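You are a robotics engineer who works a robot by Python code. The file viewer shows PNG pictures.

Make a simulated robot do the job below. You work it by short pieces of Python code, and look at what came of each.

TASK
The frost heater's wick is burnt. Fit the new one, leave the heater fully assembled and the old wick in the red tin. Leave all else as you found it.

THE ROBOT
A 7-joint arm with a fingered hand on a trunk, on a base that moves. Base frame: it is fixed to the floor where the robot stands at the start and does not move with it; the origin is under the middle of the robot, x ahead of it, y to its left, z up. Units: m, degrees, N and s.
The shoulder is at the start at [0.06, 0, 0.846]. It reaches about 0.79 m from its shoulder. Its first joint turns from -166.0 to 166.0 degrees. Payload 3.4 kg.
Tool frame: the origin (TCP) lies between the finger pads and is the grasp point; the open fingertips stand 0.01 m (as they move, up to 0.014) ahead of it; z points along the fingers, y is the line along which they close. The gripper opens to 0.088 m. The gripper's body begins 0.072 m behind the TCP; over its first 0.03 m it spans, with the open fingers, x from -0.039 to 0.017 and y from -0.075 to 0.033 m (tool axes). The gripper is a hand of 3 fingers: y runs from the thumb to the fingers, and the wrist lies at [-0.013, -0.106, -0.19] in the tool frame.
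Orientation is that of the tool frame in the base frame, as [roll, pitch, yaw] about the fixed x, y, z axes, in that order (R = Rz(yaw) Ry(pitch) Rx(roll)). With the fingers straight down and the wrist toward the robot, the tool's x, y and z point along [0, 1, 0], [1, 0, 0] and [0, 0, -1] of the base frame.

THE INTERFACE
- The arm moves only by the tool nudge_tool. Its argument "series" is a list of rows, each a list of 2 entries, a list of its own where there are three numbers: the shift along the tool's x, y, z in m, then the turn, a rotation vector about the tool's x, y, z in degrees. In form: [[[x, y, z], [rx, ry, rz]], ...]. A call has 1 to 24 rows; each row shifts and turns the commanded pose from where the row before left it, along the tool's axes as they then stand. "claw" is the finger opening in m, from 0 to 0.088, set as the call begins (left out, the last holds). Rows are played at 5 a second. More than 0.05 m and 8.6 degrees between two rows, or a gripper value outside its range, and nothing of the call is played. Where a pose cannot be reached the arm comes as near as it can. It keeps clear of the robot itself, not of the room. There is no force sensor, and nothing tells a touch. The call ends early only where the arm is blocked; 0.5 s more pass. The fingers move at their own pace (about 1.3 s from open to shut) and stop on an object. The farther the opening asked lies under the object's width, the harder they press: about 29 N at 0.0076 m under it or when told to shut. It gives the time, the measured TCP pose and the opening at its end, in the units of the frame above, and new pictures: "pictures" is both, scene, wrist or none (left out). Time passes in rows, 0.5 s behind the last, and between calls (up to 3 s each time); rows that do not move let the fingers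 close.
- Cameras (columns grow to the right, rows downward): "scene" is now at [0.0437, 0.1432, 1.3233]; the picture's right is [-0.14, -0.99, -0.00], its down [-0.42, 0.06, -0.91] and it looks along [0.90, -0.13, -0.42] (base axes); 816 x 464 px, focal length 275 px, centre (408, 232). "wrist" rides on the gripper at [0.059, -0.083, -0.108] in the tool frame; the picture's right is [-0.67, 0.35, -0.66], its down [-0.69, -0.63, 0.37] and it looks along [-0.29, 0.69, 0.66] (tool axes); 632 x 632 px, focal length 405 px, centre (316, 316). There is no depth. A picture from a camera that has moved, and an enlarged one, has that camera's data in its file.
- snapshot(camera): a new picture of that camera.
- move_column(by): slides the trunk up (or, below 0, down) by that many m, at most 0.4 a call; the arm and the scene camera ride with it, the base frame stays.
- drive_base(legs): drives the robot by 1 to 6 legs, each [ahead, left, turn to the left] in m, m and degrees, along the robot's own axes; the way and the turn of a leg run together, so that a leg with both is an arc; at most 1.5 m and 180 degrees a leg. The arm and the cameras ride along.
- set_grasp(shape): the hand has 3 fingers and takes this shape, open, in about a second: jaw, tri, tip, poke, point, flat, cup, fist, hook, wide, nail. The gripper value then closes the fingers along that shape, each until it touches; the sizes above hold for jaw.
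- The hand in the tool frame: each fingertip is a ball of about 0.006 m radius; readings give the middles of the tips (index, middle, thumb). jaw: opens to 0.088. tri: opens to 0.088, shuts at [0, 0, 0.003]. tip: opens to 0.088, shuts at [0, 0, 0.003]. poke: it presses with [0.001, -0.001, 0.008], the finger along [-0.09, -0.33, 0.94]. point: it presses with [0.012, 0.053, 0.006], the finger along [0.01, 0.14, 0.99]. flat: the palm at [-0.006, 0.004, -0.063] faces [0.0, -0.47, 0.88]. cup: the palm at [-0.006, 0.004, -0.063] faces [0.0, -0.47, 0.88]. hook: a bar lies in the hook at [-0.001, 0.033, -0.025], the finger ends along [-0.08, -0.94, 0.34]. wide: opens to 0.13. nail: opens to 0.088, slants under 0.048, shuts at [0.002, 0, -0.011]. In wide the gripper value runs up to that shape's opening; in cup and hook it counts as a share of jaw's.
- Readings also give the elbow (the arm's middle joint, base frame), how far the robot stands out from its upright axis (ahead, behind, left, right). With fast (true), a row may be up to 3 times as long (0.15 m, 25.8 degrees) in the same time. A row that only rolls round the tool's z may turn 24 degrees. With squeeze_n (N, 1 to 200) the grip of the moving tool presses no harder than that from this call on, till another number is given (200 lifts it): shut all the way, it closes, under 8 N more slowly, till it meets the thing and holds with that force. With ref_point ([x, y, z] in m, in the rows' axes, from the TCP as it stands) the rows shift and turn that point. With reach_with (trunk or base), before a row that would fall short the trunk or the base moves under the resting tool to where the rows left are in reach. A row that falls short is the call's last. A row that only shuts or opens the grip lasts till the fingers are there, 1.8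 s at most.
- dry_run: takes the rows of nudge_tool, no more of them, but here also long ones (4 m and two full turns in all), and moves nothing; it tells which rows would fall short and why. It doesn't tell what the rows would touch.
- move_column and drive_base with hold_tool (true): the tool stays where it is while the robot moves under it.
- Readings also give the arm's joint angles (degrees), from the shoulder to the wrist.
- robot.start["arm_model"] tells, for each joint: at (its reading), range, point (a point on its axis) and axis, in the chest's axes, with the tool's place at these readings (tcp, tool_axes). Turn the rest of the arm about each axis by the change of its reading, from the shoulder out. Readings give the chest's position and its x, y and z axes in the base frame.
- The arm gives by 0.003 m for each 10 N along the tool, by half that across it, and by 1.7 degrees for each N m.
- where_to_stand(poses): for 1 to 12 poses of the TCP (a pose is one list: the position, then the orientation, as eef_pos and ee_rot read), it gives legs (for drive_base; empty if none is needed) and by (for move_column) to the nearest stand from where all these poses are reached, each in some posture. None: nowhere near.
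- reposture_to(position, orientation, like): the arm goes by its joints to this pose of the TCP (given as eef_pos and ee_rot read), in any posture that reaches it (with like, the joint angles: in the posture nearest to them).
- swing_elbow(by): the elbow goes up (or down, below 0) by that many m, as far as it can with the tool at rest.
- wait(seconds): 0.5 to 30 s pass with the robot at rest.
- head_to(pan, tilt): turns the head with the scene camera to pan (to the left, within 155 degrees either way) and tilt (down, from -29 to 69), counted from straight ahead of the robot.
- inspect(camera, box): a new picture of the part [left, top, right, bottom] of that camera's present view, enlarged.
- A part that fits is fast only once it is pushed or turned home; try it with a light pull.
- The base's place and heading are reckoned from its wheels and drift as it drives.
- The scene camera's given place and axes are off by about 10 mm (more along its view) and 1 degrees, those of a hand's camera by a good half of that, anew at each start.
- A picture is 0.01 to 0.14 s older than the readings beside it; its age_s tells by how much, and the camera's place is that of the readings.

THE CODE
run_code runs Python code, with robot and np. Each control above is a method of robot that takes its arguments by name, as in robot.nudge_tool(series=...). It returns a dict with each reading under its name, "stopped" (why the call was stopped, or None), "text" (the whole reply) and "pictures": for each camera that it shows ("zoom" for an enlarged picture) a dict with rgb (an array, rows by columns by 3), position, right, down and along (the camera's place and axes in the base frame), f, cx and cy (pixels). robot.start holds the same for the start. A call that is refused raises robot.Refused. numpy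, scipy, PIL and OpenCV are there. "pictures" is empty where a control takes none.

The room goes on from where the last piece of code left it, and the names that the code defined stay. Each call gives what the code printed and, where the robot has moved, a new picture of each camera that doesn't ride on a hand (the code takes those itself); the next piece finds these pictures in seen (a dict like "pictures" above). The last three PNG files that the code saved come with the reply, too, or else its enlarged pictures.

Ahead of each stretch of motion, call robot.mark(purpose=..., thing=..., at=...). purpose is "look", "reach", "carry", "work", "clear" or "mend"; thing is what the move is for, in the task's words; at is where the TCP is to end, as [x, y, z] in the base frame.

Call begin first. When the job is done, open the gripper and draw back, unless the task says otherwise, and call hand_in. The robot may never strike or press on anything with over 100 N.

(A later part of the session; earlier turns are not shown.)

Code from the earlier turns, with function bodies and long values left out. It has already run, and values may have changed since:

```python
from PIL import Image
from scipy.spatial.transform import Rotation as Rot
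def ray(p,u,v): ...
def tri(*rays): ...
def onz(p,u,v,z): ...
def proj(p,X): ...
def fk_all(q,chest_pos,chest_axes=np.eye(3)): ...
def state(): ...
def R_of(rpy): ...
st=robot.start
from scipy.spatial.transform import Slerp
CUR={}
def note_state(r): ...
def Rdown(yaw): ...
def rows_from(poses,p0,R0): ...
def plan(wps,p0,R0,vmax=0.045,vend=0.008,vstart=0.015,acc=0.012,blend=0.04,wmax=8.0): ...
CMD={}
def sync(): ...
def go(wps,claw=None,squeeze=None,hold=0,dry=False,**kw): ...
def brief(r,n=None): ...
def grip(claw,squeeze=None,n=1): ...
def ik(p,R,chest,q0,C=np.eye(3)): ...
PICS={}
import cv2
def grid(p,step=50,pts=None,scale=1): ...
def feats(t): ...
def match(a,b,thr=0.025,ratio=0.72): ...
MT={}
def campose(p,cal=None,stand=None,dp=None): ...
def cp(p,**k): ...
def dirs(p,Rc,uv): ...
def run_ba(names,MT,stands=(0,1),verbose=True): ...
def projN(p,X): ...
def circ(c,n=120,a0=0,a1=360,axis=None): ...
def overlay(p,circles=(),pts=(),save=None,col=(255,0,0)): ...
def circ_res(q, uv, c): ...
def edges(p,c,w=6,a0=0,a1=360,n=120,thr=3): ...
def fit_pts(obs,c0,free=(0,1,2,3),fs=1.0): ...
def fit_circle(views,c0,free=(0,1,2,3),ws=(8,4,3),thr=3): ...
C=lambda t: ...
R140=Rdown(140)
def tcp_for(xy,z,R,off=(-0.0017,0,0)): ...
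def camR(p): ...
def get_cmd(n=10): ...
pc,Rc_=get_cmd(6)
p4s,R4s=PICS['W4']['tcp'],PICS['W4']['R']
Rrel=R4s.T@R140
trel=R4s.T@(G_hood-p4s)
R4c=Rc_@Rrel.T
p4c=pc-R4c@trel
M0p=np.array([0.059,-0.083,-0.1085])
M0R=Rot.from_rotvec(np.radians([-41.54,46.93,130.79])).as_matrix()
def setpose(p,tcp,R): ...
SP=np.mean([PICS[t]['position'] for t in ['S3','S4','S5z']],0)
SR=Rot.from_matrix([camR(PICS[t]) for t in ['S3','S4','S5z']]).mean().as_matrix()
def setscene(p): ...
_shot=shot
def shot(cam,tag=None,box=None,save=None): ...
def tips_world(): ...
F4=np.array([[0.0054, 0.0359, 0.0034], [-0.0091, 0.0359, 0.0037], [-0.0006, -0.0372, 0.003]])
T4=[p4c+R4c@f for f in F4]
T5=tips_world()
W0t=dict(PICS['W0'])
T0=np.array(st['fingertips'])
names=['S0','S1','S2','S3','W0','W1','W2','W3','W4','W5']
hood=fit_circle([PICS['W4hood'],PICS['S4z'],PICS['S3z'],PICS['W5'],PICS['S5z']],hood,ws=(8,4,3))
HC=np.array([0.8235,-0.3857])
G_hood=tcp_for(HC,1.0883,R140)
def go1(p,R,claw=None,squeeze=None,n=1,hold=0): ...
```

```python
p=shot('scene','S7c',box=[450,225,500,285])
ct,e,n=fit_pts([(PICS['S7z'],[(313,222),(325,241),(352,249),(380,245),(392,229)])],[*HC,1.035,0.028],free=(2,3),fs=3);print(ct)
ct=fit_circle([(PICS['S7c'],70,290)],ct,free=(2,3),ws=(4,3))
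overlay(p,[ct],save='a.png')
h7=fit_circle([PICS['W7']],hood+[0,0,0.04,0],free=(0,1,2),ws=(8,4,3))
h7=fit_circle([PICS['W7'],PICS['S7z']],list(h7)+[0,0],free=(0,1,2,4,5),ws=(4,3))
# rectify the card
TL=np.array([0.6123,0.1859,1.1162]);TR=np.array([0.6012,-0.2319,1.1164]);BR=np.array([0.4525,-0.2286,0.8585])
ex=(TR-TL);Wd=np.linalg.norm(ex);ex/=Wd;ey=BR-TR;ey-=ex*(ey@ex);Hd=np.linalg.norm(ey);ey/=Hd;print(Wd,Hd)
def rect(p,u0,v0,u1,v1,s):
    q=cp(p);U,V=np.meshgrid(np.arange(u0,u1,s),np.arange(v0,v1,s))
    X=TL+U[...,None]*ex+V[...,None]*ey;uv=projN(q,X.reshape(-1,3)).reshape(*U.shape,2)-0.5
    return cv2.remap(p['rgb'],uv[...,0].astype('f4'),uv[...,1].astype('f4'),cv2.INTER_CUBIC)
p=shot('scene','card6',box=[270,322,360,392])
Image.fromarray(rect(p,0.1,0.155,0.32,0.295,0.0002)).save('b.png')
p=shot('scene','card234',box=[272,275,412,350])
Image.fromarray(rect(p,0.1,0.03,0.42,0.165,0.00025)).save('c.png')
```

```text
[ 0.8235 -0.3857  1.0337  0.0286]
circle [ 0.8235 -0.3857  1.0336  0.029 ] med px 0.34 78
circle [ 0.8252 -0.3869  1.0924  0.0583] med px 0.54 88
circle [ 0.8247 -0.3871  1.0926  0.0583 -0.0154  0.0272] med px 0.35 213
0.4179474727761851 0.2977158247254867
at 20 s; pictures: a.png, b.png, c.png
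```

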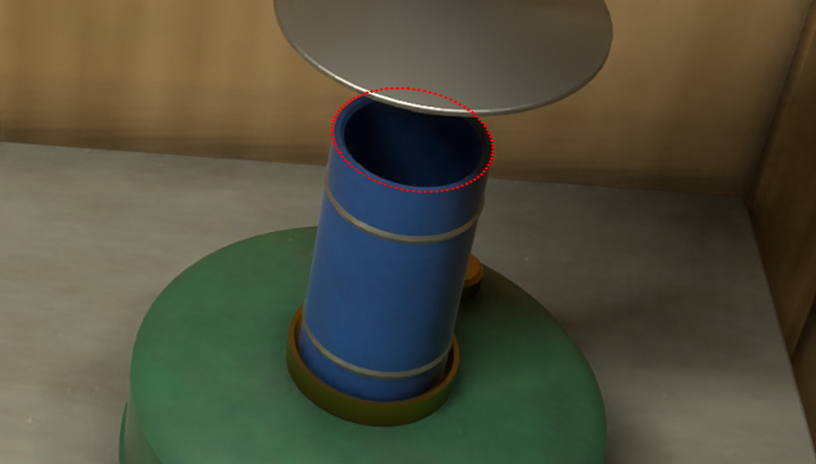

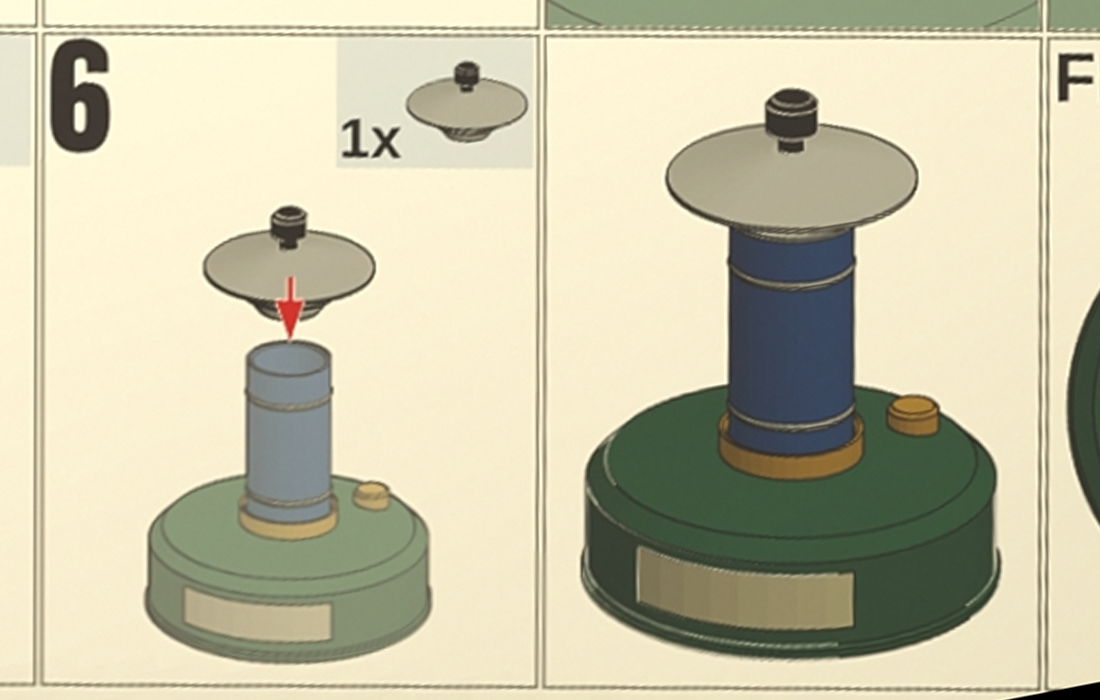

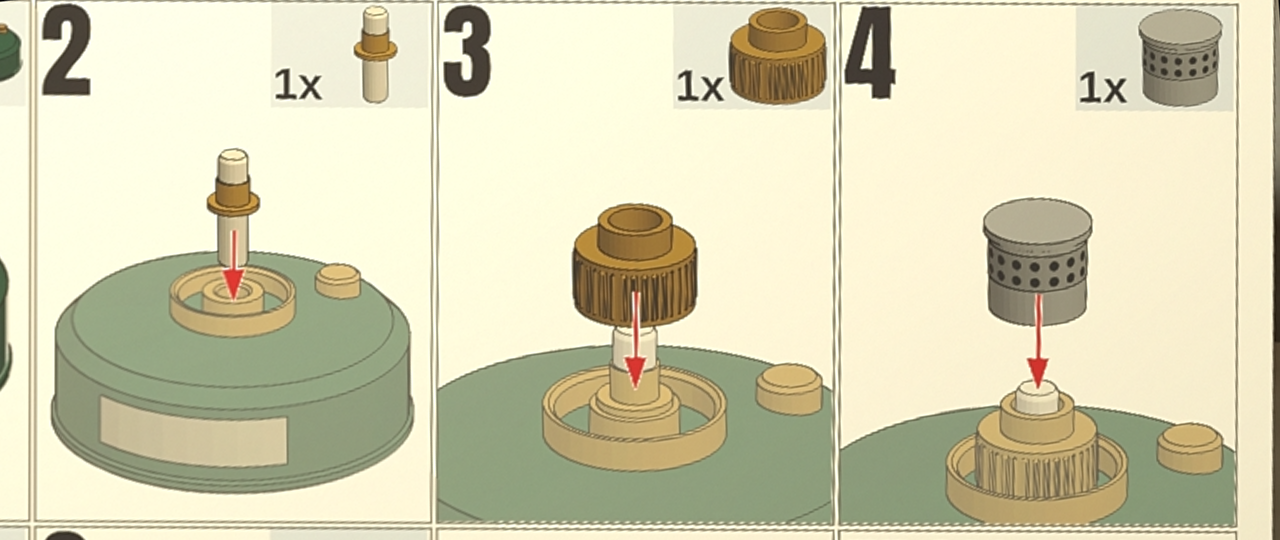

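```python
P_hood=np.array([0.60,-0.345,0.915])
w=[((0.70,-0.365,1.125),R140),((0.60,-0.345,1.02),R140),(P_hood,R140)]
go(w,dry=True,vend=0.004,acc=0.008)
go(w,vend=0.004,acc=0.008)
print(CUR['r']['fingertips'])
shot('wrist','W8',save='wrist.png')
q=cp(shot('scene','S8'));u=projN(q,P_hood)[0]
p=shot('scene','S8z',box=[u[0]-60,u[1]-30,u[0]+60,u[1]+50],save='b.png')
h8=fit_circle([PICS['W8']],np.array(h7[:4])+[*(P_hood-G_hood-[0,0,0.04]),0],free=(0,1,2),ws=(8,4,3))
print(h8[:3]-CMD['p'], np.array(h7[:3])-G_hood-[0,0,0.04])
```

```text
15 rows
every row is in reach
fingertips at the last pose, as now bent (base frame): [[0.604, -0.333, 0.912], [0.616, -0.34, 0.911], [0.591, -0.357, 0.913]]
rows 15 t=23.8 pos [ 0.6002 -0.3456  0.9154] rot [179.8, -0.1, 140.0] err mm [ 0.2 -0.6  0.4] deg [ 0.22 -0.05 -0.  ] open 0.0141 q [32.1, 16.7, 37.1, 131.8, 63.3, 19.1, -106.4] elbow [0.3384, -0.4911, 1.3366] chest [0.1841, -0.4551, 1.096]
[[0.0055, 0.0085, 0.0026], [-0.0078, 0.015, 0.0041], [-0.0031, -0.0149, 0.002]]
circle [ 0.6052 -0.3501  0.8797  0.0583] med px 0.42 97
[ 0.0052 -0.0051 -0.0353] [ 0.0025 -0.0025 -0.0357]
at 24 s; pictures: scene, wrist.png, b.png
```

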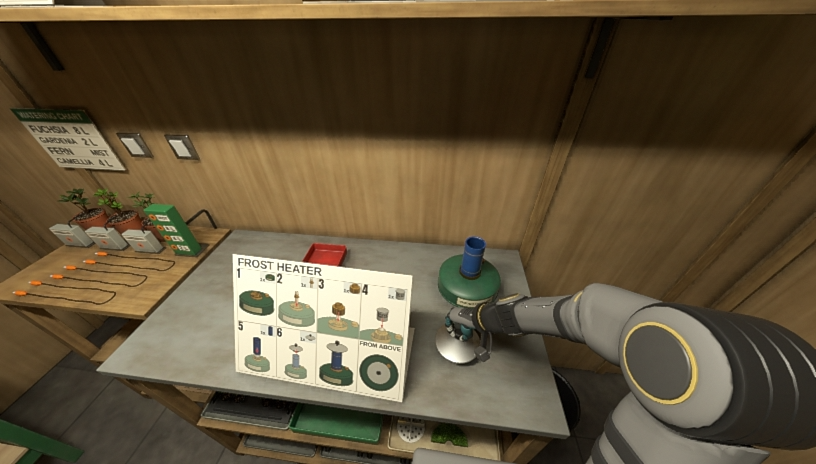

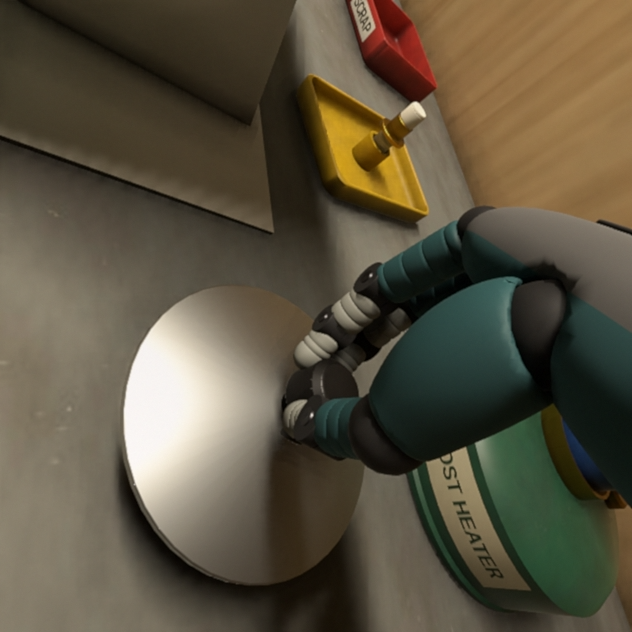

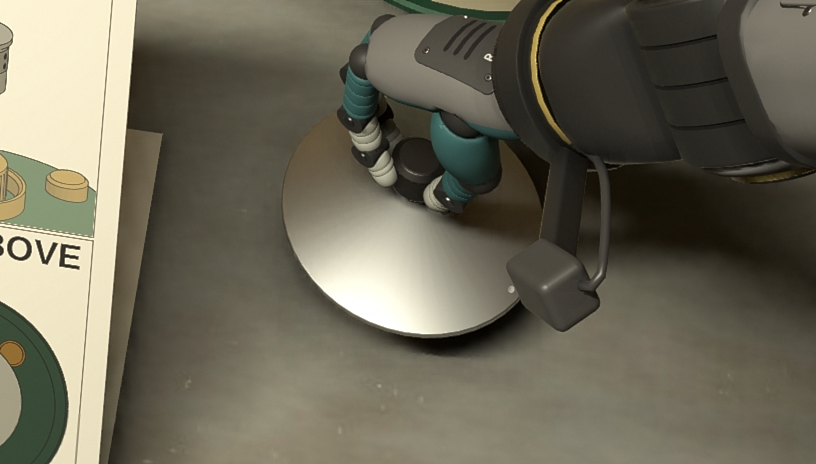

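```python
h8t=fit_circle([PICS['W8'],PICS['S8z']],list(h8)+[0,0],free=(0,1,2,4,5),ws=(8,4,3));print(np.degrees(h8t[4:]))
# bench height from card foot corner & texture
print(tri(ray(cp(PICS['W8']),273,233),ray(cp(PICS['S8z']),163,133),ray(cp(PICS['W4']),10,237)))
for a,b in [('W4','W8'),('W5','W8'),('W7','W8'),('W4','W7'),('W4','W5')]:
    (ka,da),(kb,db)=feats(a),feats(b);m=cv2.BFMatcher().knnMatch(da,db,k=2);zs=[]
    for x,y in m:
        if x.distance<0.8*y.distance:
            ra,rb=ray(cp(PICS[a]),*ka[x.queryIdx]),ray(cp(PICS[b]),*kb[x.trainIdx])
            if ra[1]@rb[1]>0.995: continue
            X,e=tri(ra,rb)
            if e[0]<0.002 and 0.83<X[2]<0.87: zs.append(X[2])
    print(a,b,np.round(sorted(zs),4))
```

```text
circle [ 0.6051 -0.3505  0.8807  0.0583  0.002   0.0466] med px 0.57 187
[0.113  2.6719]
(array([ 0.6456, -0.2321,  0.8521]), [0.0015443142103454366, 0.0013540194164767254, 0.0022407108106545074])
W4 W8 [0.8479 0.8506 0.8511 0.8538 0.8643]
W5 W8 [0.8455 0.8485 0.8606]
W7 W8 [0.8507 0.8508 0.8587]
W4 W7 [0.8604 0.8699]
W4 W5 [0.8405 0.8409 0.8459 0.8463 0.8467 0.8467 0.8483 0.8502 0.8512 0.8536
 0.8553 0.8572 0.8599 0.8599 0.865  0.8669 0.8669 0.8681 0.8683 0.8686
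 0.8687 0.8694 0.8694]
at 24 s; pictures: none, as the robot has not moved
```

```python
robot.mark(purpose='clear', thing='hood of the frost heater', at=[0.60,-0.345,0.97])
grip(0.045,n=1)
p=shot('wrist','W9');h9=fit_circle([p],h8t[:4],free=(0,1,2),ws=(10,6,3))
HC=np.array([0.8238,-0.3858])
G_ch=tcp_for(HC,1.020,R140)
robot.mark(purpose='reach', thing='chimney of the frost heater', at=G_ch.tolist())
go([((0.60,-0.345,0.99),R140),((0.70,-0.365,1.075),R140),(G_ch+[0,0,0.055],R140),(G_ch+[0,0,0.032],R140)],claw=0.082,vend=0.008,blend=0.03)
shot('wrist','W10',save='wrist.png')
p=shot('wrist','W10z',box=[150,300,390,540]);overlay(p,[ct],tips_world(),save='a.png')
p=shot('scene','S10z',box=[435,205,525,275]);overlay(p,[ct],tips_world(),save='b.png');
```

```text
rows 1 t=25.4 pos [ 0.6003 -0.3456  0.9149] rot [179.8, -0.1, 140.0] err mm [ 0.3 -0.6 -0.1] deg [ 0.22 -0.05 -0.  ] open 0.0444 q [32.1, 16.8, 37.1, 131.8, 63.3, 19.1, -106.5] elbow [0.3384, -0.4911, 1.3366] chest [0.1843, -0.4551, 1.096]
[[0.0048, 0.0276, 0.0028], [-0.009, 0.0285, 0.0028], [0.0002, -0.03, 0.0023]]
circle [ 0.6069 -0.3508  0.8801  0.0583] med px 0.39 101
rows 13 t=28.6 pos [ 0.8231 -0.386   1.0525] rot [179.9, -0.2, 140.0] err mm [ 0.6 -1.3  0.5] deg [ 0.21  0.09 -0.  ] open 0.0806 q [13.5, 46.9, 22.5, 53.2, 14.1, 58.6, -56.0] elbow [0.4517, -0.4918, 1.2522] chest [0.1847, -0.4551, 1.096]
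at 29 s; pictures: scene, wrist.png, a.png, b.png
```

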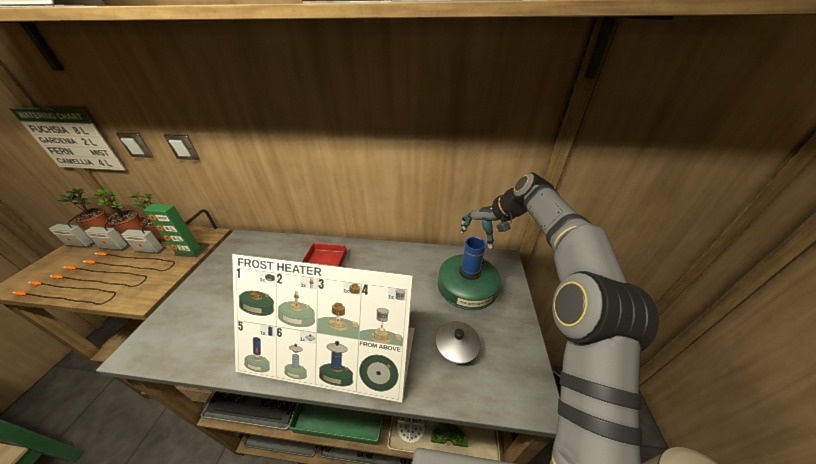

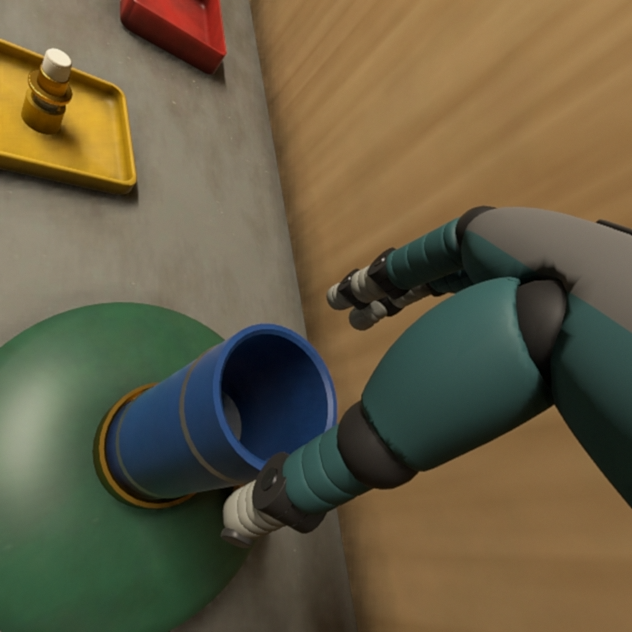

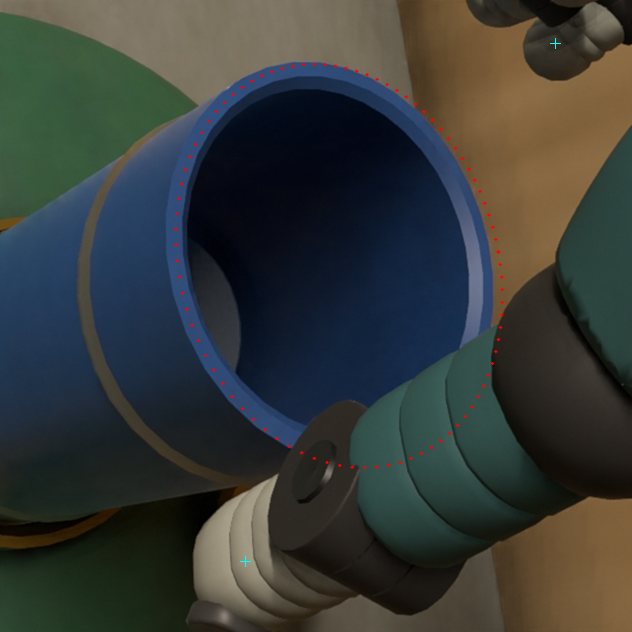

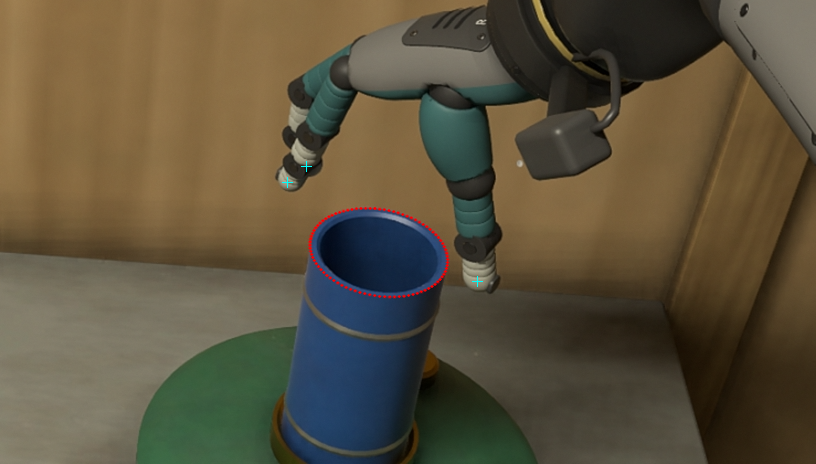

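```python
c10,e,n=fit_pts([(PICS['W10z'],[(167,230),(185,135),(228,87),(300,62),(400,90),(470,180),(492,270),(200,360),(280,442)])],ct,free=(0,1,2),fs=3);print(c10,e)
c10=fit_circle([PICS['W10z']],c10,free=(0,1,2),ws=(4,3),thr=1.5)
c10s=fit_circle([PICS['S10z']],ct,free=(0,1,2),ws=(3,2),thr=1.5)
c10b=fit_circle([PICS['W10z'],PICS['S10z']],c10,free=(0,1,2,3),ws=(4,3),thr=1.5)
ring=fit_circle([(PICS['W10'],130,280)],[*HC,0.926,0.0334],free=(0,1,2),ws=(3,2))
q=cp(shot('scene','S10'));u=projN(q,h9[:3])[0]
p=shot('scene','S10h',box=[u[0]-50,u[1]-30,u[0]+50,u[1]+30]);hs=fit_circle([p],h9,free=(0,1),ws=(10,5,3));overlay(p,[hs],save='a.png');
```

```text
[ 0.8224 -0.3849  1.0331  0.029 ] 1.2655031136719646
circle [ 0.8228 -0.3849  1.0323  0.029 ] med px 0.23 93
circle [ 0.827  -0.3865  1.0307  0.029 ] med px 0.05 118
circle [ 0.8202 -0.3857  1.0356  0.0282] med px 0.44 189
circle [ 0.8247 -0.3856  0.9236  0.0334] med px 0.28 95
circle [ 0.6064 -0.3518  0.8801  0.0583] med px 0.83 104
at 29 s; pictures: a.png
```

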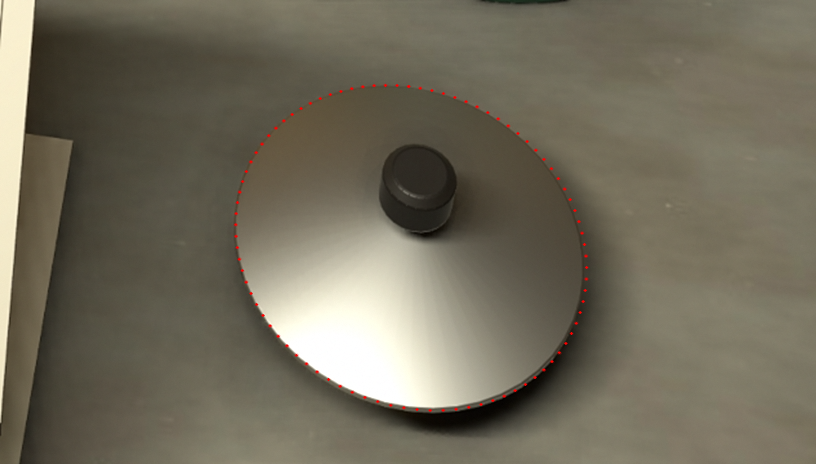

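```python
G_ch=tcp_for((0.8228,-0.3853),1.021,R140)
go([(G_ch,R140)],vstart=0.01,vend=0.006,acc=0.005)
grip(0.050,squeeze=12,n=1)
shot('wrist','W11',save='wrist.png')
p=shot('scene','S11z',box=[435,205,525,275]);overlay(p,[ct],tips_world(),save='b.png');
```

```text
rows 4 t=30.0 pos [ 0.8216 -0.3844  1.021 ] rot [179.8, -0.1, 140.0] err mm [ 0.1 -0.2  0. ] deg [ 0.22 -0.05 -0.  ] open 0.0806 q [14.5, 47.5, 23.1, 58.3, 14.7, 53.4, -58.3] elbow [0.4522, -0.4961, 1.2506] chest [0.1848, -0.4552, 1.096]
rows 1 t=31.6 pos [ 0.8215 -0.3859  1.0209] rot [179.9, -0.2, 140.0] err mm [ 0.  -1.7 -0.1] deg [ 0.21  0.09 -0.  ] open 0.0507 q [14.5, 47.6, 23.0, 58.2, 14.7, 53.5, -58.4] elbow [0.455, -0.4969, 1.2476] chest [0.1848, -0.4552, 1.096]
[[0.0051, 0.0308, 0.0027], [-0.0091, 0.032, 0.0031], [0.0008, -0.0318, 0.0034]]
at 32 s; pictures: scene, wrist.png, b.png
```

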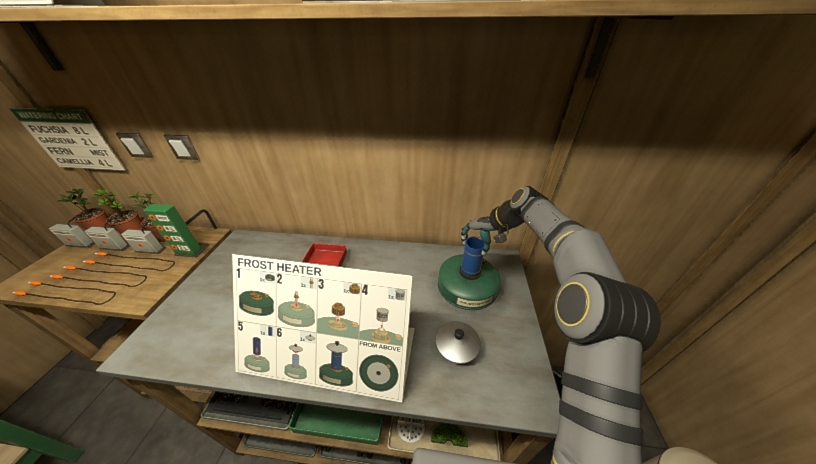

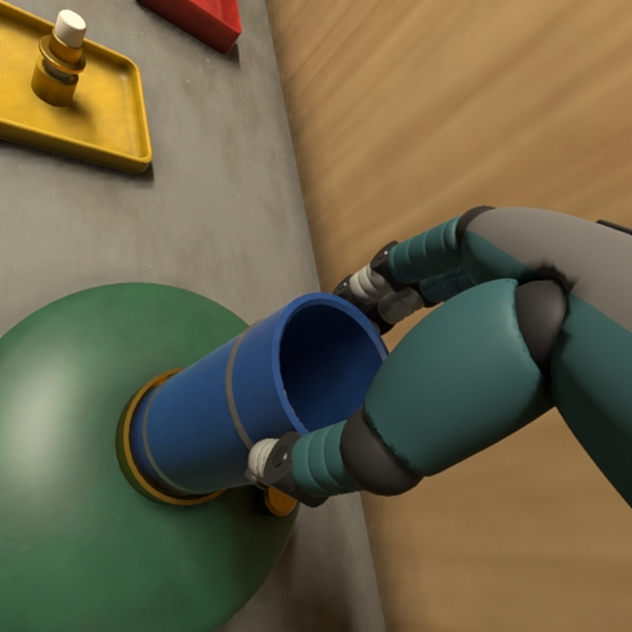

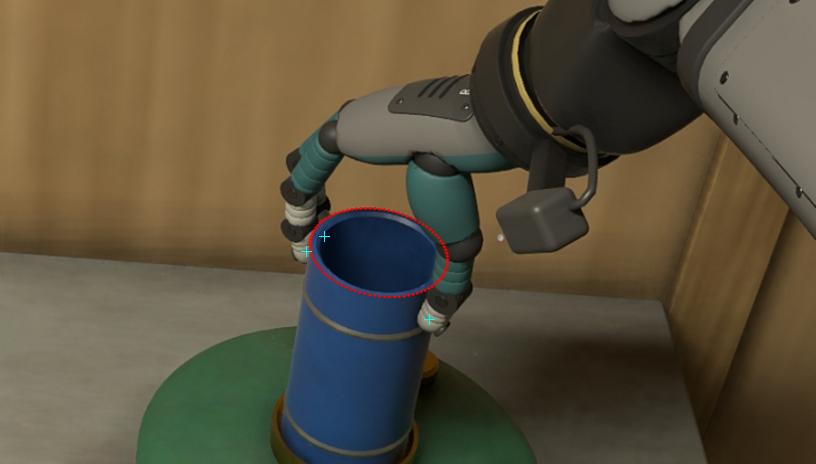

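```python
P_ch=np.array([0.705,-0.275,0.953])
robot.mark(purpose='carry', thing='chimney of the frost heater', at=P_ch.tolist())
go([(G_ch+[0,0,0.088],R140)],vstart=0.005,acc=0.004,vend=0.01)
print(CUR['r']['fingertips'])
shot('wrist','W12',save='wrist.png')
p=shot('scene','S12z',box=[425,190,535,300],save='b.png')
```

```text
rows 8 t=33.7 pos [ 0.8222 -0.3831  1.109 ] rot [179.9, -0.1, 140.0] err mm [0.7 1.1 0. ] deg [ 0.14  0.01 -0.  ] open 0.049 q [11.1, 47.1, 21.7, 41.9, 12.6, 68.2, -51.5] elbow [0.4547, -0.4827, 1.2488] chest [0.1848, -0.4551, 1.096]
[[0.0051, 0.0308, 0.0027], [-0.0082, 0.0311, 0.0031], [0.0, -0.0311, 0.0019]]
at 34 s; pictures: scene, wrist.png, b.png
```

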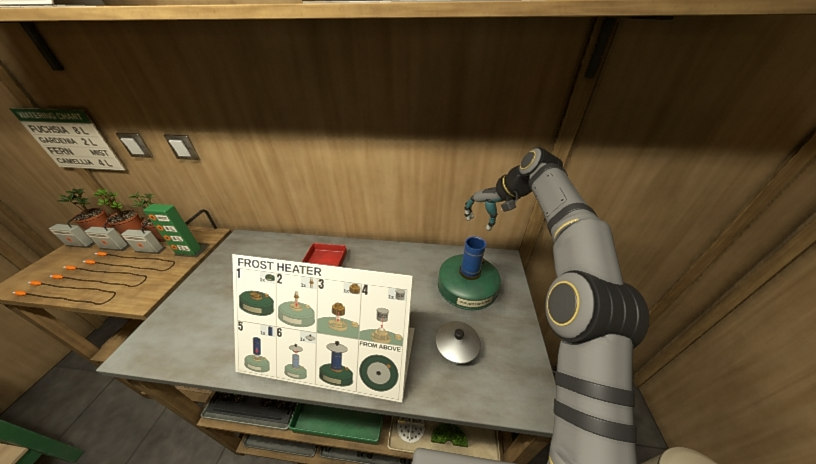

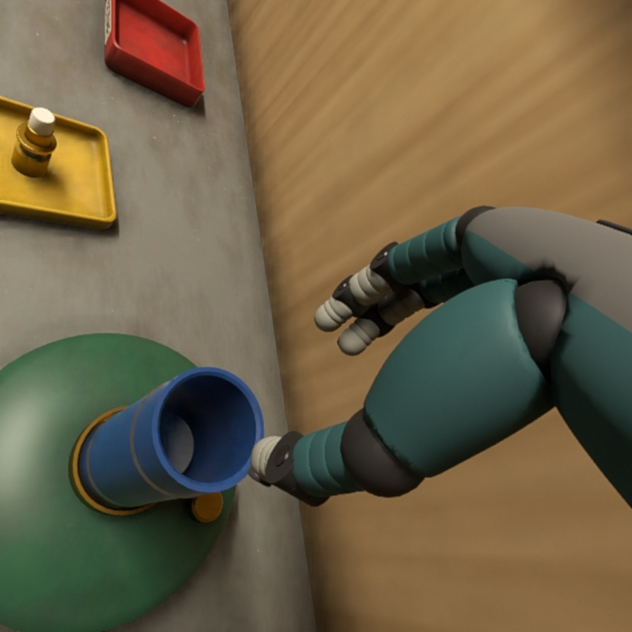

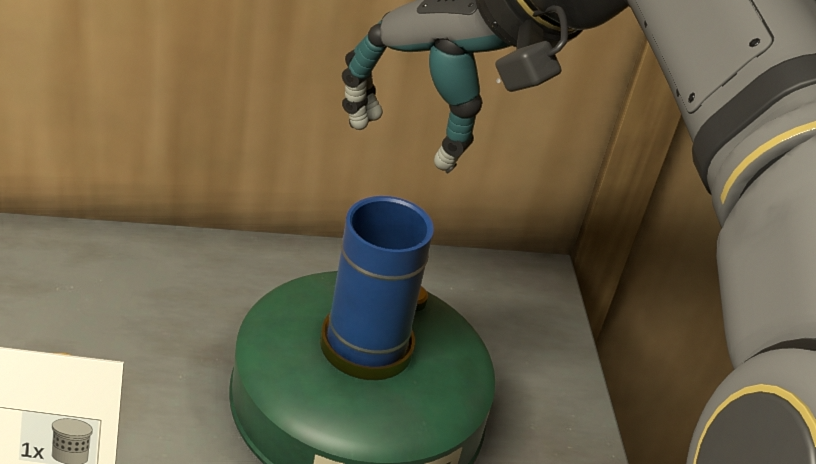

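```python
for t in ['S10z','S11z','S12z']:
    print(t);fit_circle([PICS[t]],[0.8235,-0.3857,1.0336,0.0285],free=(0,1,3),ws=(4,2),thr=1.5)
print('wrist');
c11=fit_circle([(PICS['W11'],0,200)],c10,free=(0,1,2),ws=(3,2),thr=1.5)
c12=fit_circle([PICS['W12']],c10,free=(0,1,2),ws=(3,2),thr=1.5)
def crop(p,b,s): return Image.fromarray(p['rgb']).crop(b).resize((int((b[2]-b[0])*s),int((b[3]-b[1])*s)),Image.BICUBIC)
im=Image.new('RGB',(1200,600));im.paste(crop(PICS['W11'],(215,400,335,520),5),(0,0));im.paste(crop(PICS['W12'],(215,400,335,520),5),(600,0));im.save('a.png')
crop(PICS['S11z'],(260,150,500,360),4).save('b.png')
```

```text
S10z
circle [ 0.8235 -0.3859  1.0336  0.0288] med px 0.09 117
S11z
circle [ 0.8236 -0.3857  1.0336  0.0288] med px 0.14 88
S12z
circle [ 0.8251 -0.3869  1.0336  0.0278] med px 0.29 85
wrist
circle [ 0.8264 -0.3825  1.0295  0.029 ] med px 0.27 61
circle [ 0.823  -0.3859  1.0329  0.029 ] med px 0.16 112
at 34 s; pictures: a.png, b.png
```

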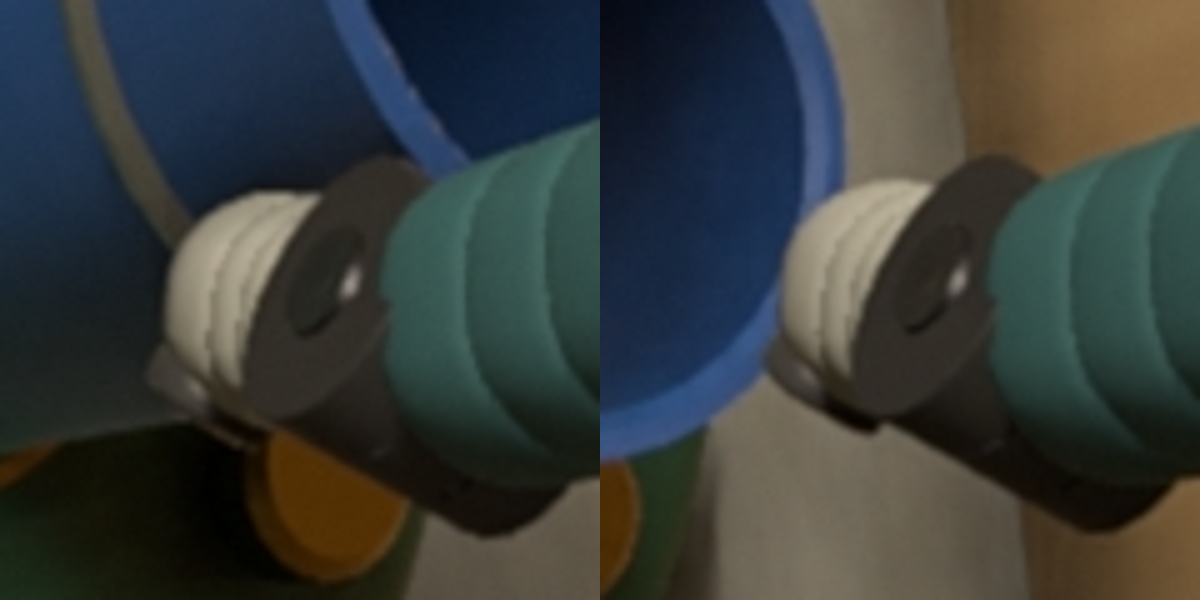

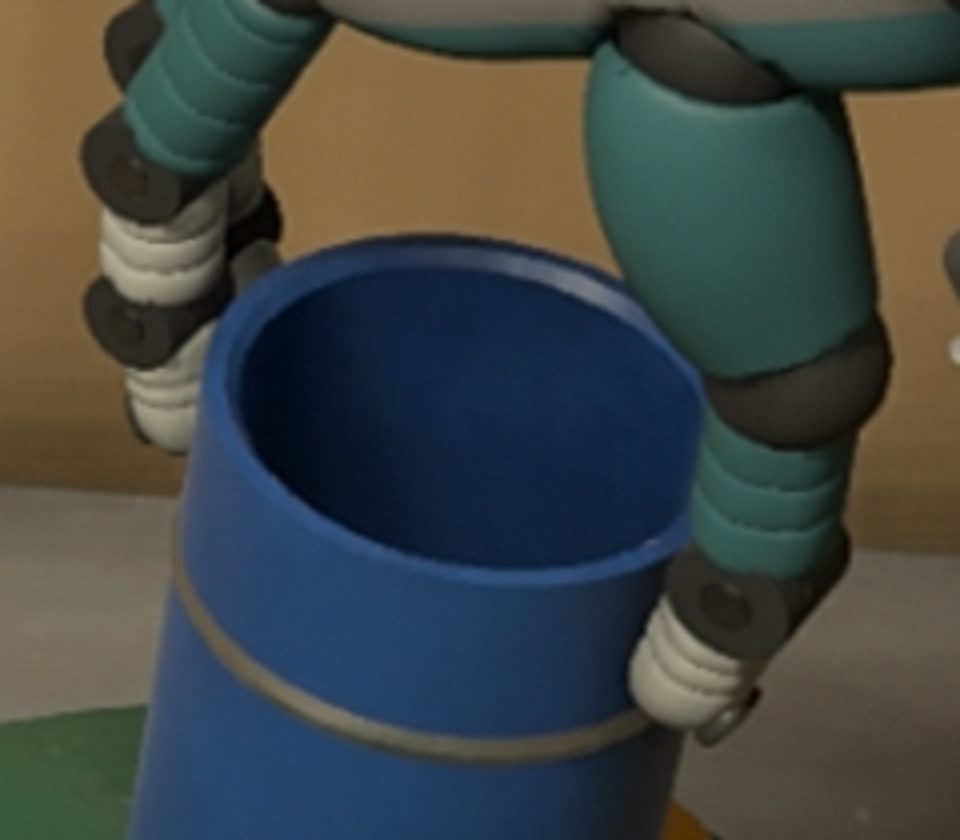

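```python
G_ch=tcp_for((0.8232,-0.3855),1.011,R140)
robot.mark(purpose='mend', thing='chimney of the frost heater', at=G_ch.tolist())
go([(G_ch,R140)],claw=0.08,vstart=0.012,vend=0.006,acc=0.006)
grip(0.0,squeeze=28,n=1)
shot('wrist','W13',save='wrist.png')
p=shot('scene','S13z',box=[435,205,525,275]);overlay(p,[ct],tips_world(),save='a.png');
```

```text
rows 8 t=35.7 pos [ 0.8228 -0.3858  1.0102] rot [179.9, -0.2, 140.0] err mm [ 0.9 -1.4 -0.8] deg [ 0.21  0.09 -0.  ] open 0.0807 q [14.7, 48.3, 23.2, 59.1, 14.8, 52.1, -59.1] elbow [0.4555, -0.4968, 1.2472] chest [0.1847, -0.4551, 1.096]
rows 1 t=37.5 pos [ 0.8236 -0.3858  1.0108] rot [180.0, -0.1, 140.1] err mm [ 1.7 -1.4 -0.2] deg [0.06 0.08 0.1 ] open 0.0483 q [14.8, 48.3, 23.2, 59.1, 14.8, 52.2, -59.2] elbow [0.4557, -0.4965, 1.248] chest [0.1846, -0.4552, 1.096]
[[0.0051, 0.0309, 0.0037], [-0.0092, 0.0315, 0.0029], [-0.0004, -0.031, 0.0031]]
at 38 s; pictures: scene, wrist.png, a.png
```

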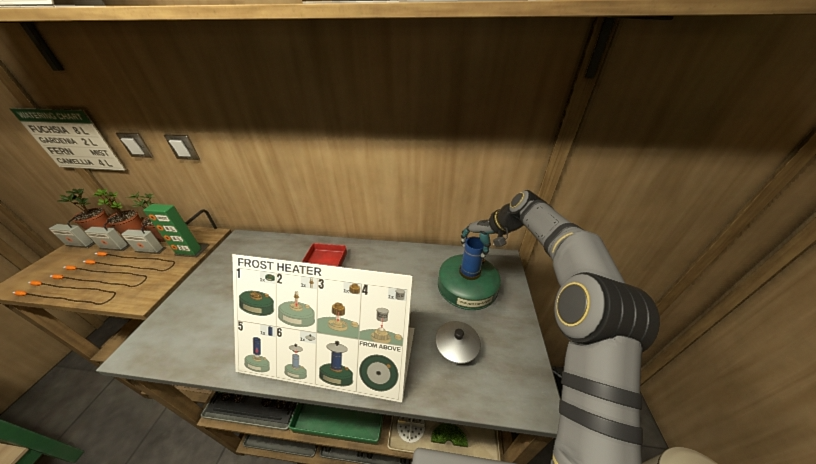

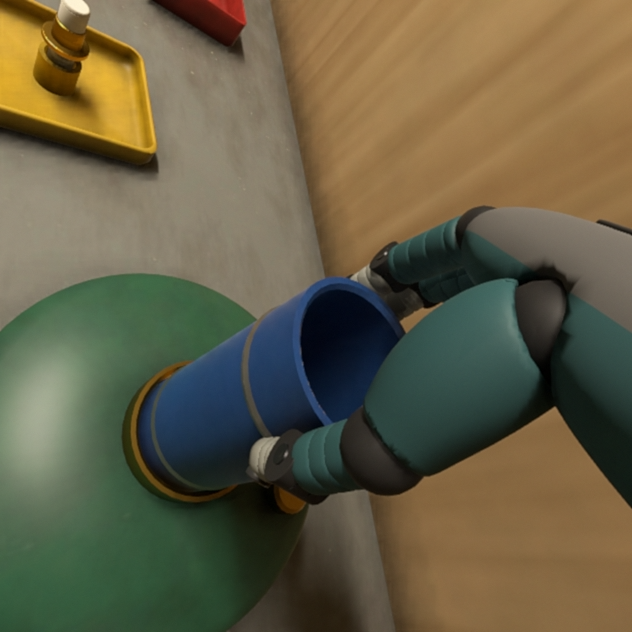

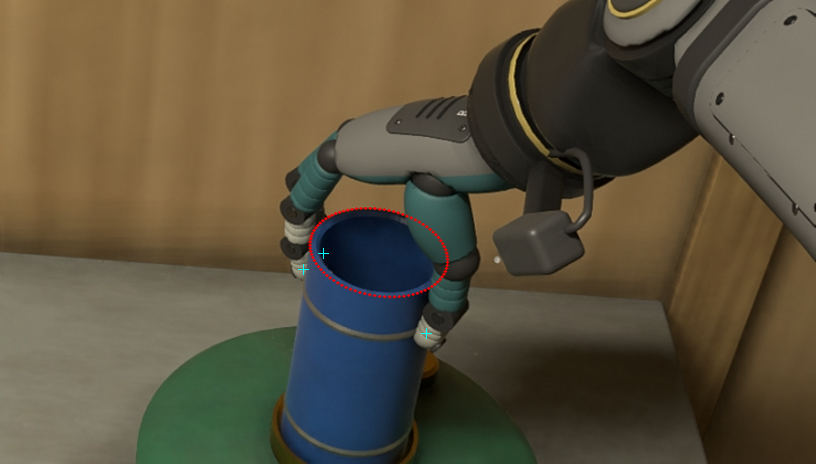

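```python
robot.mark(purpose='carry', thing='chimney of the frost heater', at=[0.705,-0.275,0.943])
go([(G_ch+[0,0,0.02],R140)],vstart=0.004,acc=0.002,vend=0.005)
print(CUR['r']['fingertips'])
shot('wrist','W14',save='wrist.png')
p=shot('scene','S14z',box=[425,205,535,312]);overlay(p,[ct,[*HC,0.926,0.0334]],save='a.png');
```

```text
rows 5 t=39.0 pos [ 0.8241 -0.3856  1.0311] rot [179.9, -0.2, 140.0] err mm [ 2.2 -1.2  0.1] deg [ 0.21  0.09 -0.  ] open 0.0436 q [14.2, 47.4, 22.9, 56.7, 14.4, 54.9, -57.6] elbow [0.453, -0.4926, 1.25] chest [0.1849, -0.4551, 1.096]
[[0.0051, 0.0309, 0.0037], [-0.0103, 0.0306, 0.0032], [-0.0004, -0.031, 0.0031]]
at 39 s; pictures: scene, wrist.png, a.png
```

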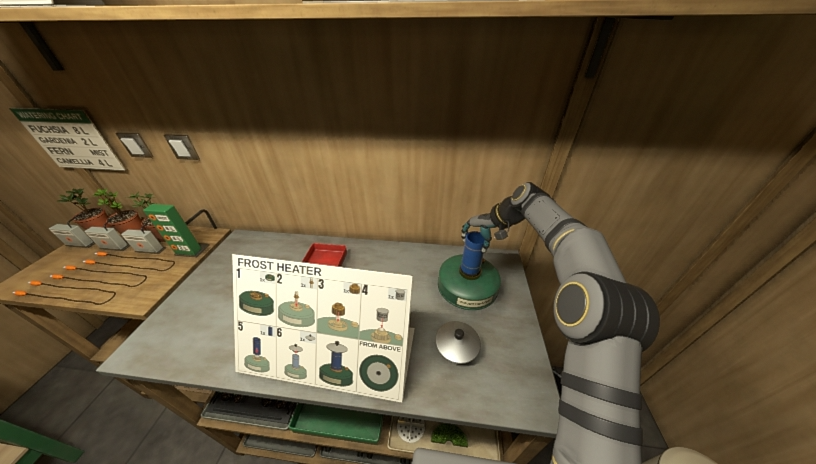

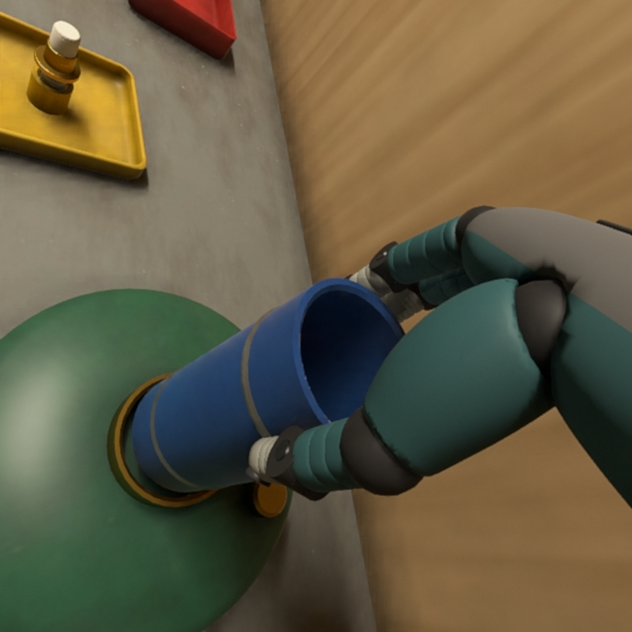

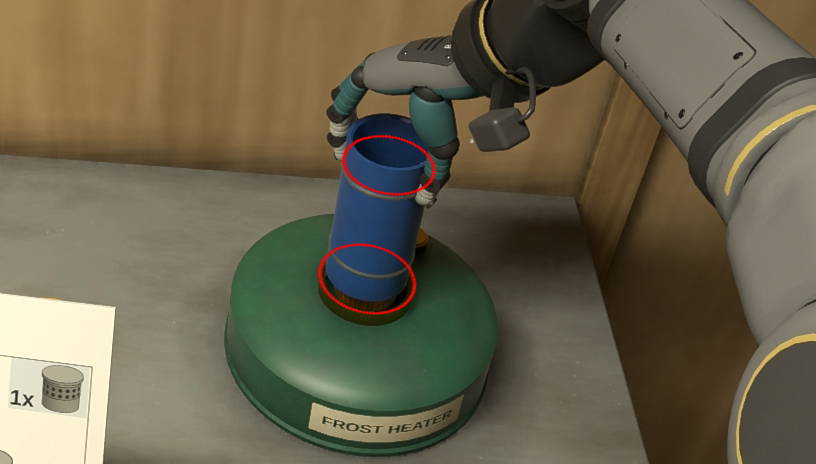

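```python
p=shot('scene','S14b',box=[450,250,495,285]);w=shot('wrist','W14b',box=[95,365,245,515])
ctop=fit_circle([(PICS['W14'],0,200),(PICS['S14z'],0,360)],[0.8235,-0.3857,1.0536,0.0288],free=(0,1,2),ws=(4,2),thr=1.5)
cb=fit_circle([(p,110,230),(w,150,250)],[0.8235,-0.3857,0.937,0.0288],free=(2,),ws=(12,6,3),thr=1.5)
overlay(p,[cb],save='a.png');overlay(w,[cb],save='b.png');
bt,e,n=fit_pts([(PICS['W12'],[(176,416),(190,432),(193,450),(186,470)])],[0.8232,-0.3857,0.98,0.019],free=(2,),fs=3);print('burner top',bt,e)
```

```text
circle [ 0.8223 -0.3876  1.0554  0.0288] med px 0.41 110
circle [ 0.8235 -0.3857  0.9331  0.0288] med px 1.13 105
burner top [ 0.8232 -0.3857  0.972   0.019 ] 0.6380203984941484
at 39 s; pictures: a.png, b.png
```

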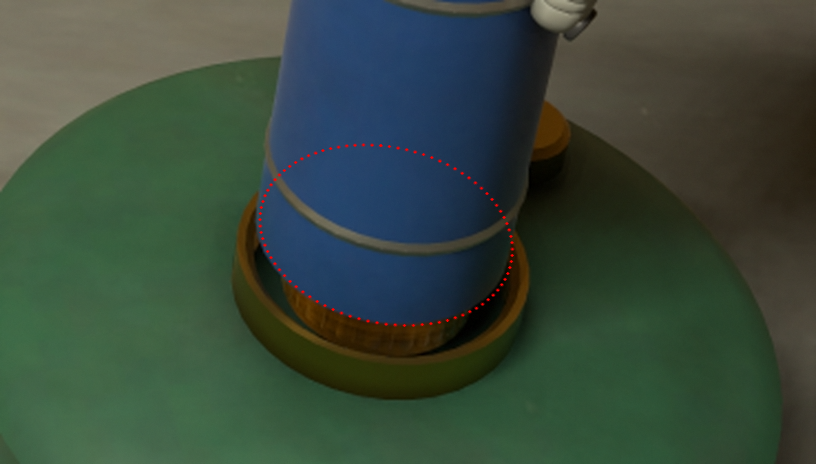

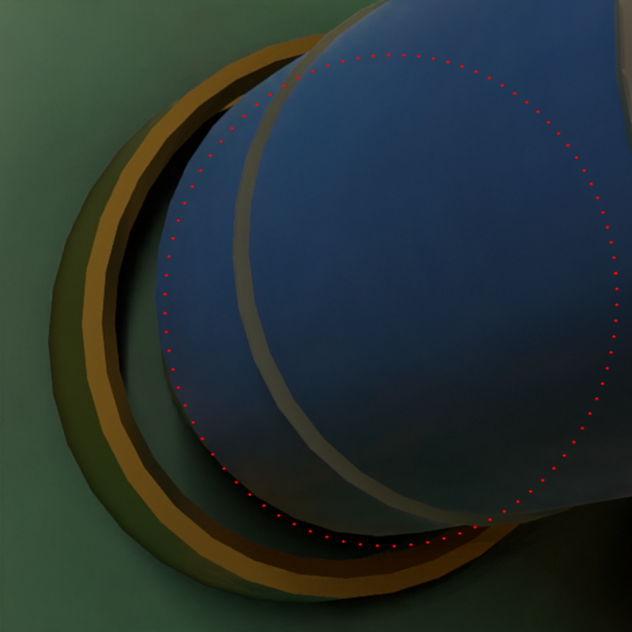

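```python
P_ch=np.array([0.705,-0.278,0.9485])
w=[(G_ch+[0,0,0.100],R140),((0.705,-0.278,1.09),R140),(P_ch,R140)]
go(w,vstart=0.01,vend=0.004,acc=0.007,blend=0.028,vmax=0.04)
print(CUR['r']['fingertips'])
shot('wrist','W15',save='wrist.png')
q=cp(shot('scene','S15'));u=projN(q,P_ch)[0]
p=shot('scene','S15z',box=[u[0]-45,u[1]-25,u[0]+65,u[1]+45])
cb2=[P_ch[0]+0.0013,P_ch[1]-0.0011,0.85,0.0288]
overlay(p,[cb2],save='a.png');w=shot('wrist','W15b',box=[95,365,245,515]);overlay(w,[cb2],save='b.png');
```

```text
rows 17 t=42.7 pos [ 0.7058 -0.2794  0.9478] rot [179.9, -0.2, 140.0] err mm [ 0.8 -1.4 -0.7] deg [ 0.21  0.09 -0.  ] open 0.0426 q [12.8, 31.0, 30.0, 102.0, 22.0, 22.7, -58.6] elbow [0.4033, -0.4721, 1.3042] chest [0.1847, -0.4549, 1.096]
[[0.0057, 0.031, 0.0029], [-0.0103, 0.0306, 0.0032], [-0.0016, -0.0309, 0.0025]]
at 43 s; pictures: scene, wrist.png, a.png, b.png
```

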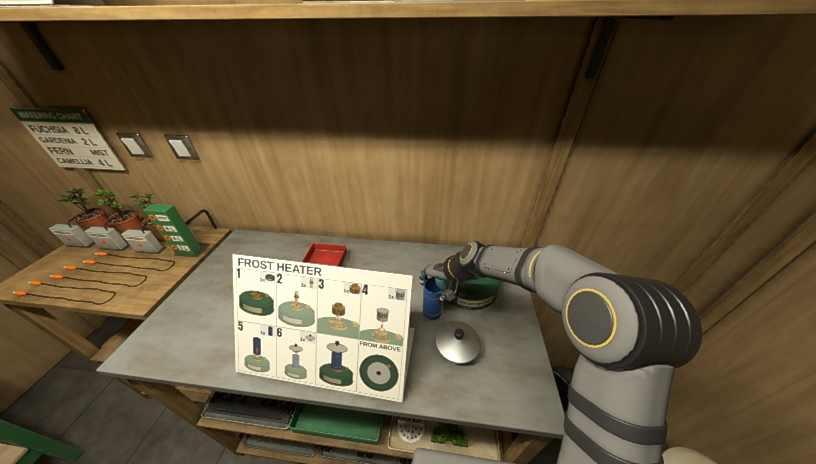

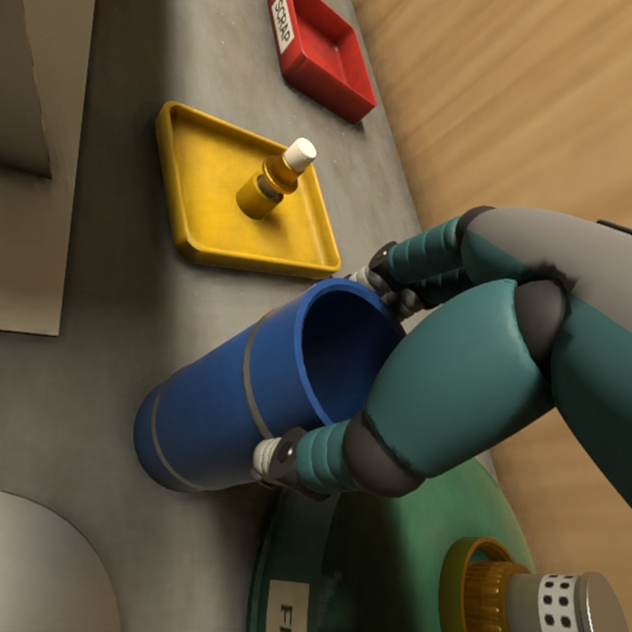

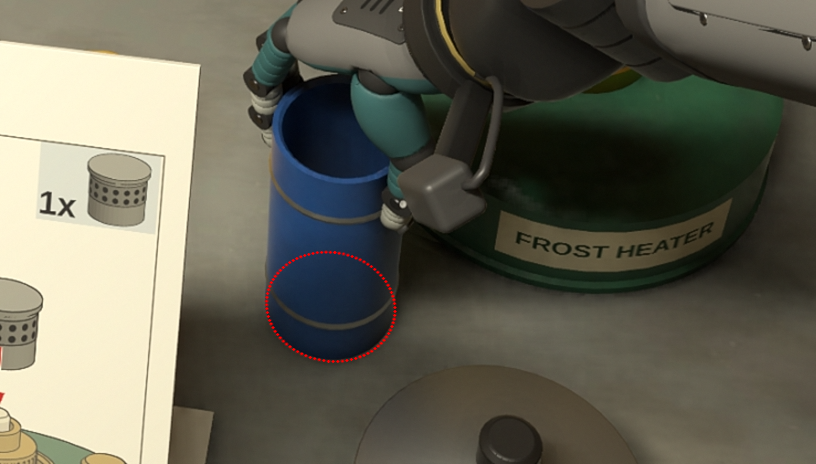

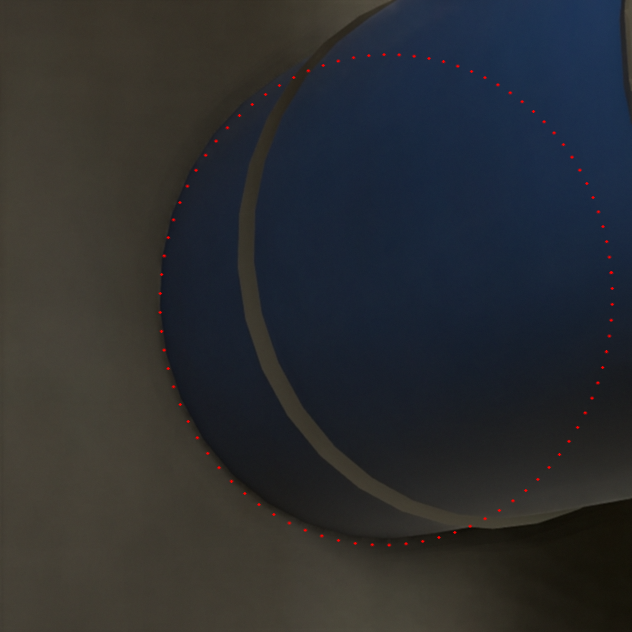

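```python
shot('wrist','W15wick',box=[220,120,330,230],save='c.png');shot('wrist','W15burn',box=[432,500,632,632],save='a.png')
P_ch=np.array([0.705,-0.278,0.947])
go1(P_ch,R140)
robot.mark(purpose='clear', thing='chimney of the frost heater', at=[0.705,-0.278,1.0])
grip(0.078,n=1)
shot('wrist','W16')
G_b=tcp_for((0.8232,-0.3857),0.965,R140)
robot.mark(purpose='reach', thing='burner of the frost heater', at=G_b.tolist())
go([((0.705,-0.278,1.015),R140),(G_b+[0,0,0.055],R140),(G_b+[0,0,0.032],R140)],vend=0.008,blend=0.02,acc=0.008)
shot('wrist','W17',save='wrist.png')
p=shot('wrist','W17z',box=[130,320,350,540])
p=shot('scene','S17z',box=[440,230,510,290],save='b.png')
```

```text
rows 1 t=43.2 pos [ 0.7037 -0.2779  0.9461] rot [179.9, -0.1, 140.0] err mm [-1.3  0.1 -0.9] deg [ 0.14  0.01 -0.  ] open 0.0427 q [12.8, 31.2, 30.0, 102.1, 21.9, 22.4, -58.7] elbow [0.4059, -0.4715, 1.3004] chest [0.1846, -0.4549, 1.096]
[[0.0053, 0.0298, 0.0027], [-0.0076, 0.0307, 0.0036], [-0.0009, -0.0308, 0.0018]]
rows 1 t=44.7 pos [ 0.7035 -0.2777  0.9466] rot [179.9, -0.1, 140.0] err mm [-1.5  0.3 -0.4] deg [ 0.14  0.01 -0.  ] open 0.0765 q [12.8, 31.2, 30.0, 102.1, 21.9, 22.5, -58.6] elbow [0.4045, -0.4749, 1.3024] chest [0.1845, -0.455, 1.096]
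[[0.0054, 0.0435, 0.0035], [-0.0093, 0.0445, 0.003], [0.0006, -0.0455, 0.0017]]
rows 11 t=47.3 pos [ 0.8221 -0.3856  0.9959] rot [179.9, -0.2, 140.0] err mm [ 0.2 -1.  -1.1] deg [ 0.21  0.09 -0.  ] open 0.0762 q [14.9, 48.9, 23.1, 60.6, 15.3, 50.3, -60.3] elbow [0.4558, -0.4983, 1.2423] chest [0.1848, -0.4552, 1.096]
at 47 s; pictures: scene, a.png, wrist.png, b.png
```

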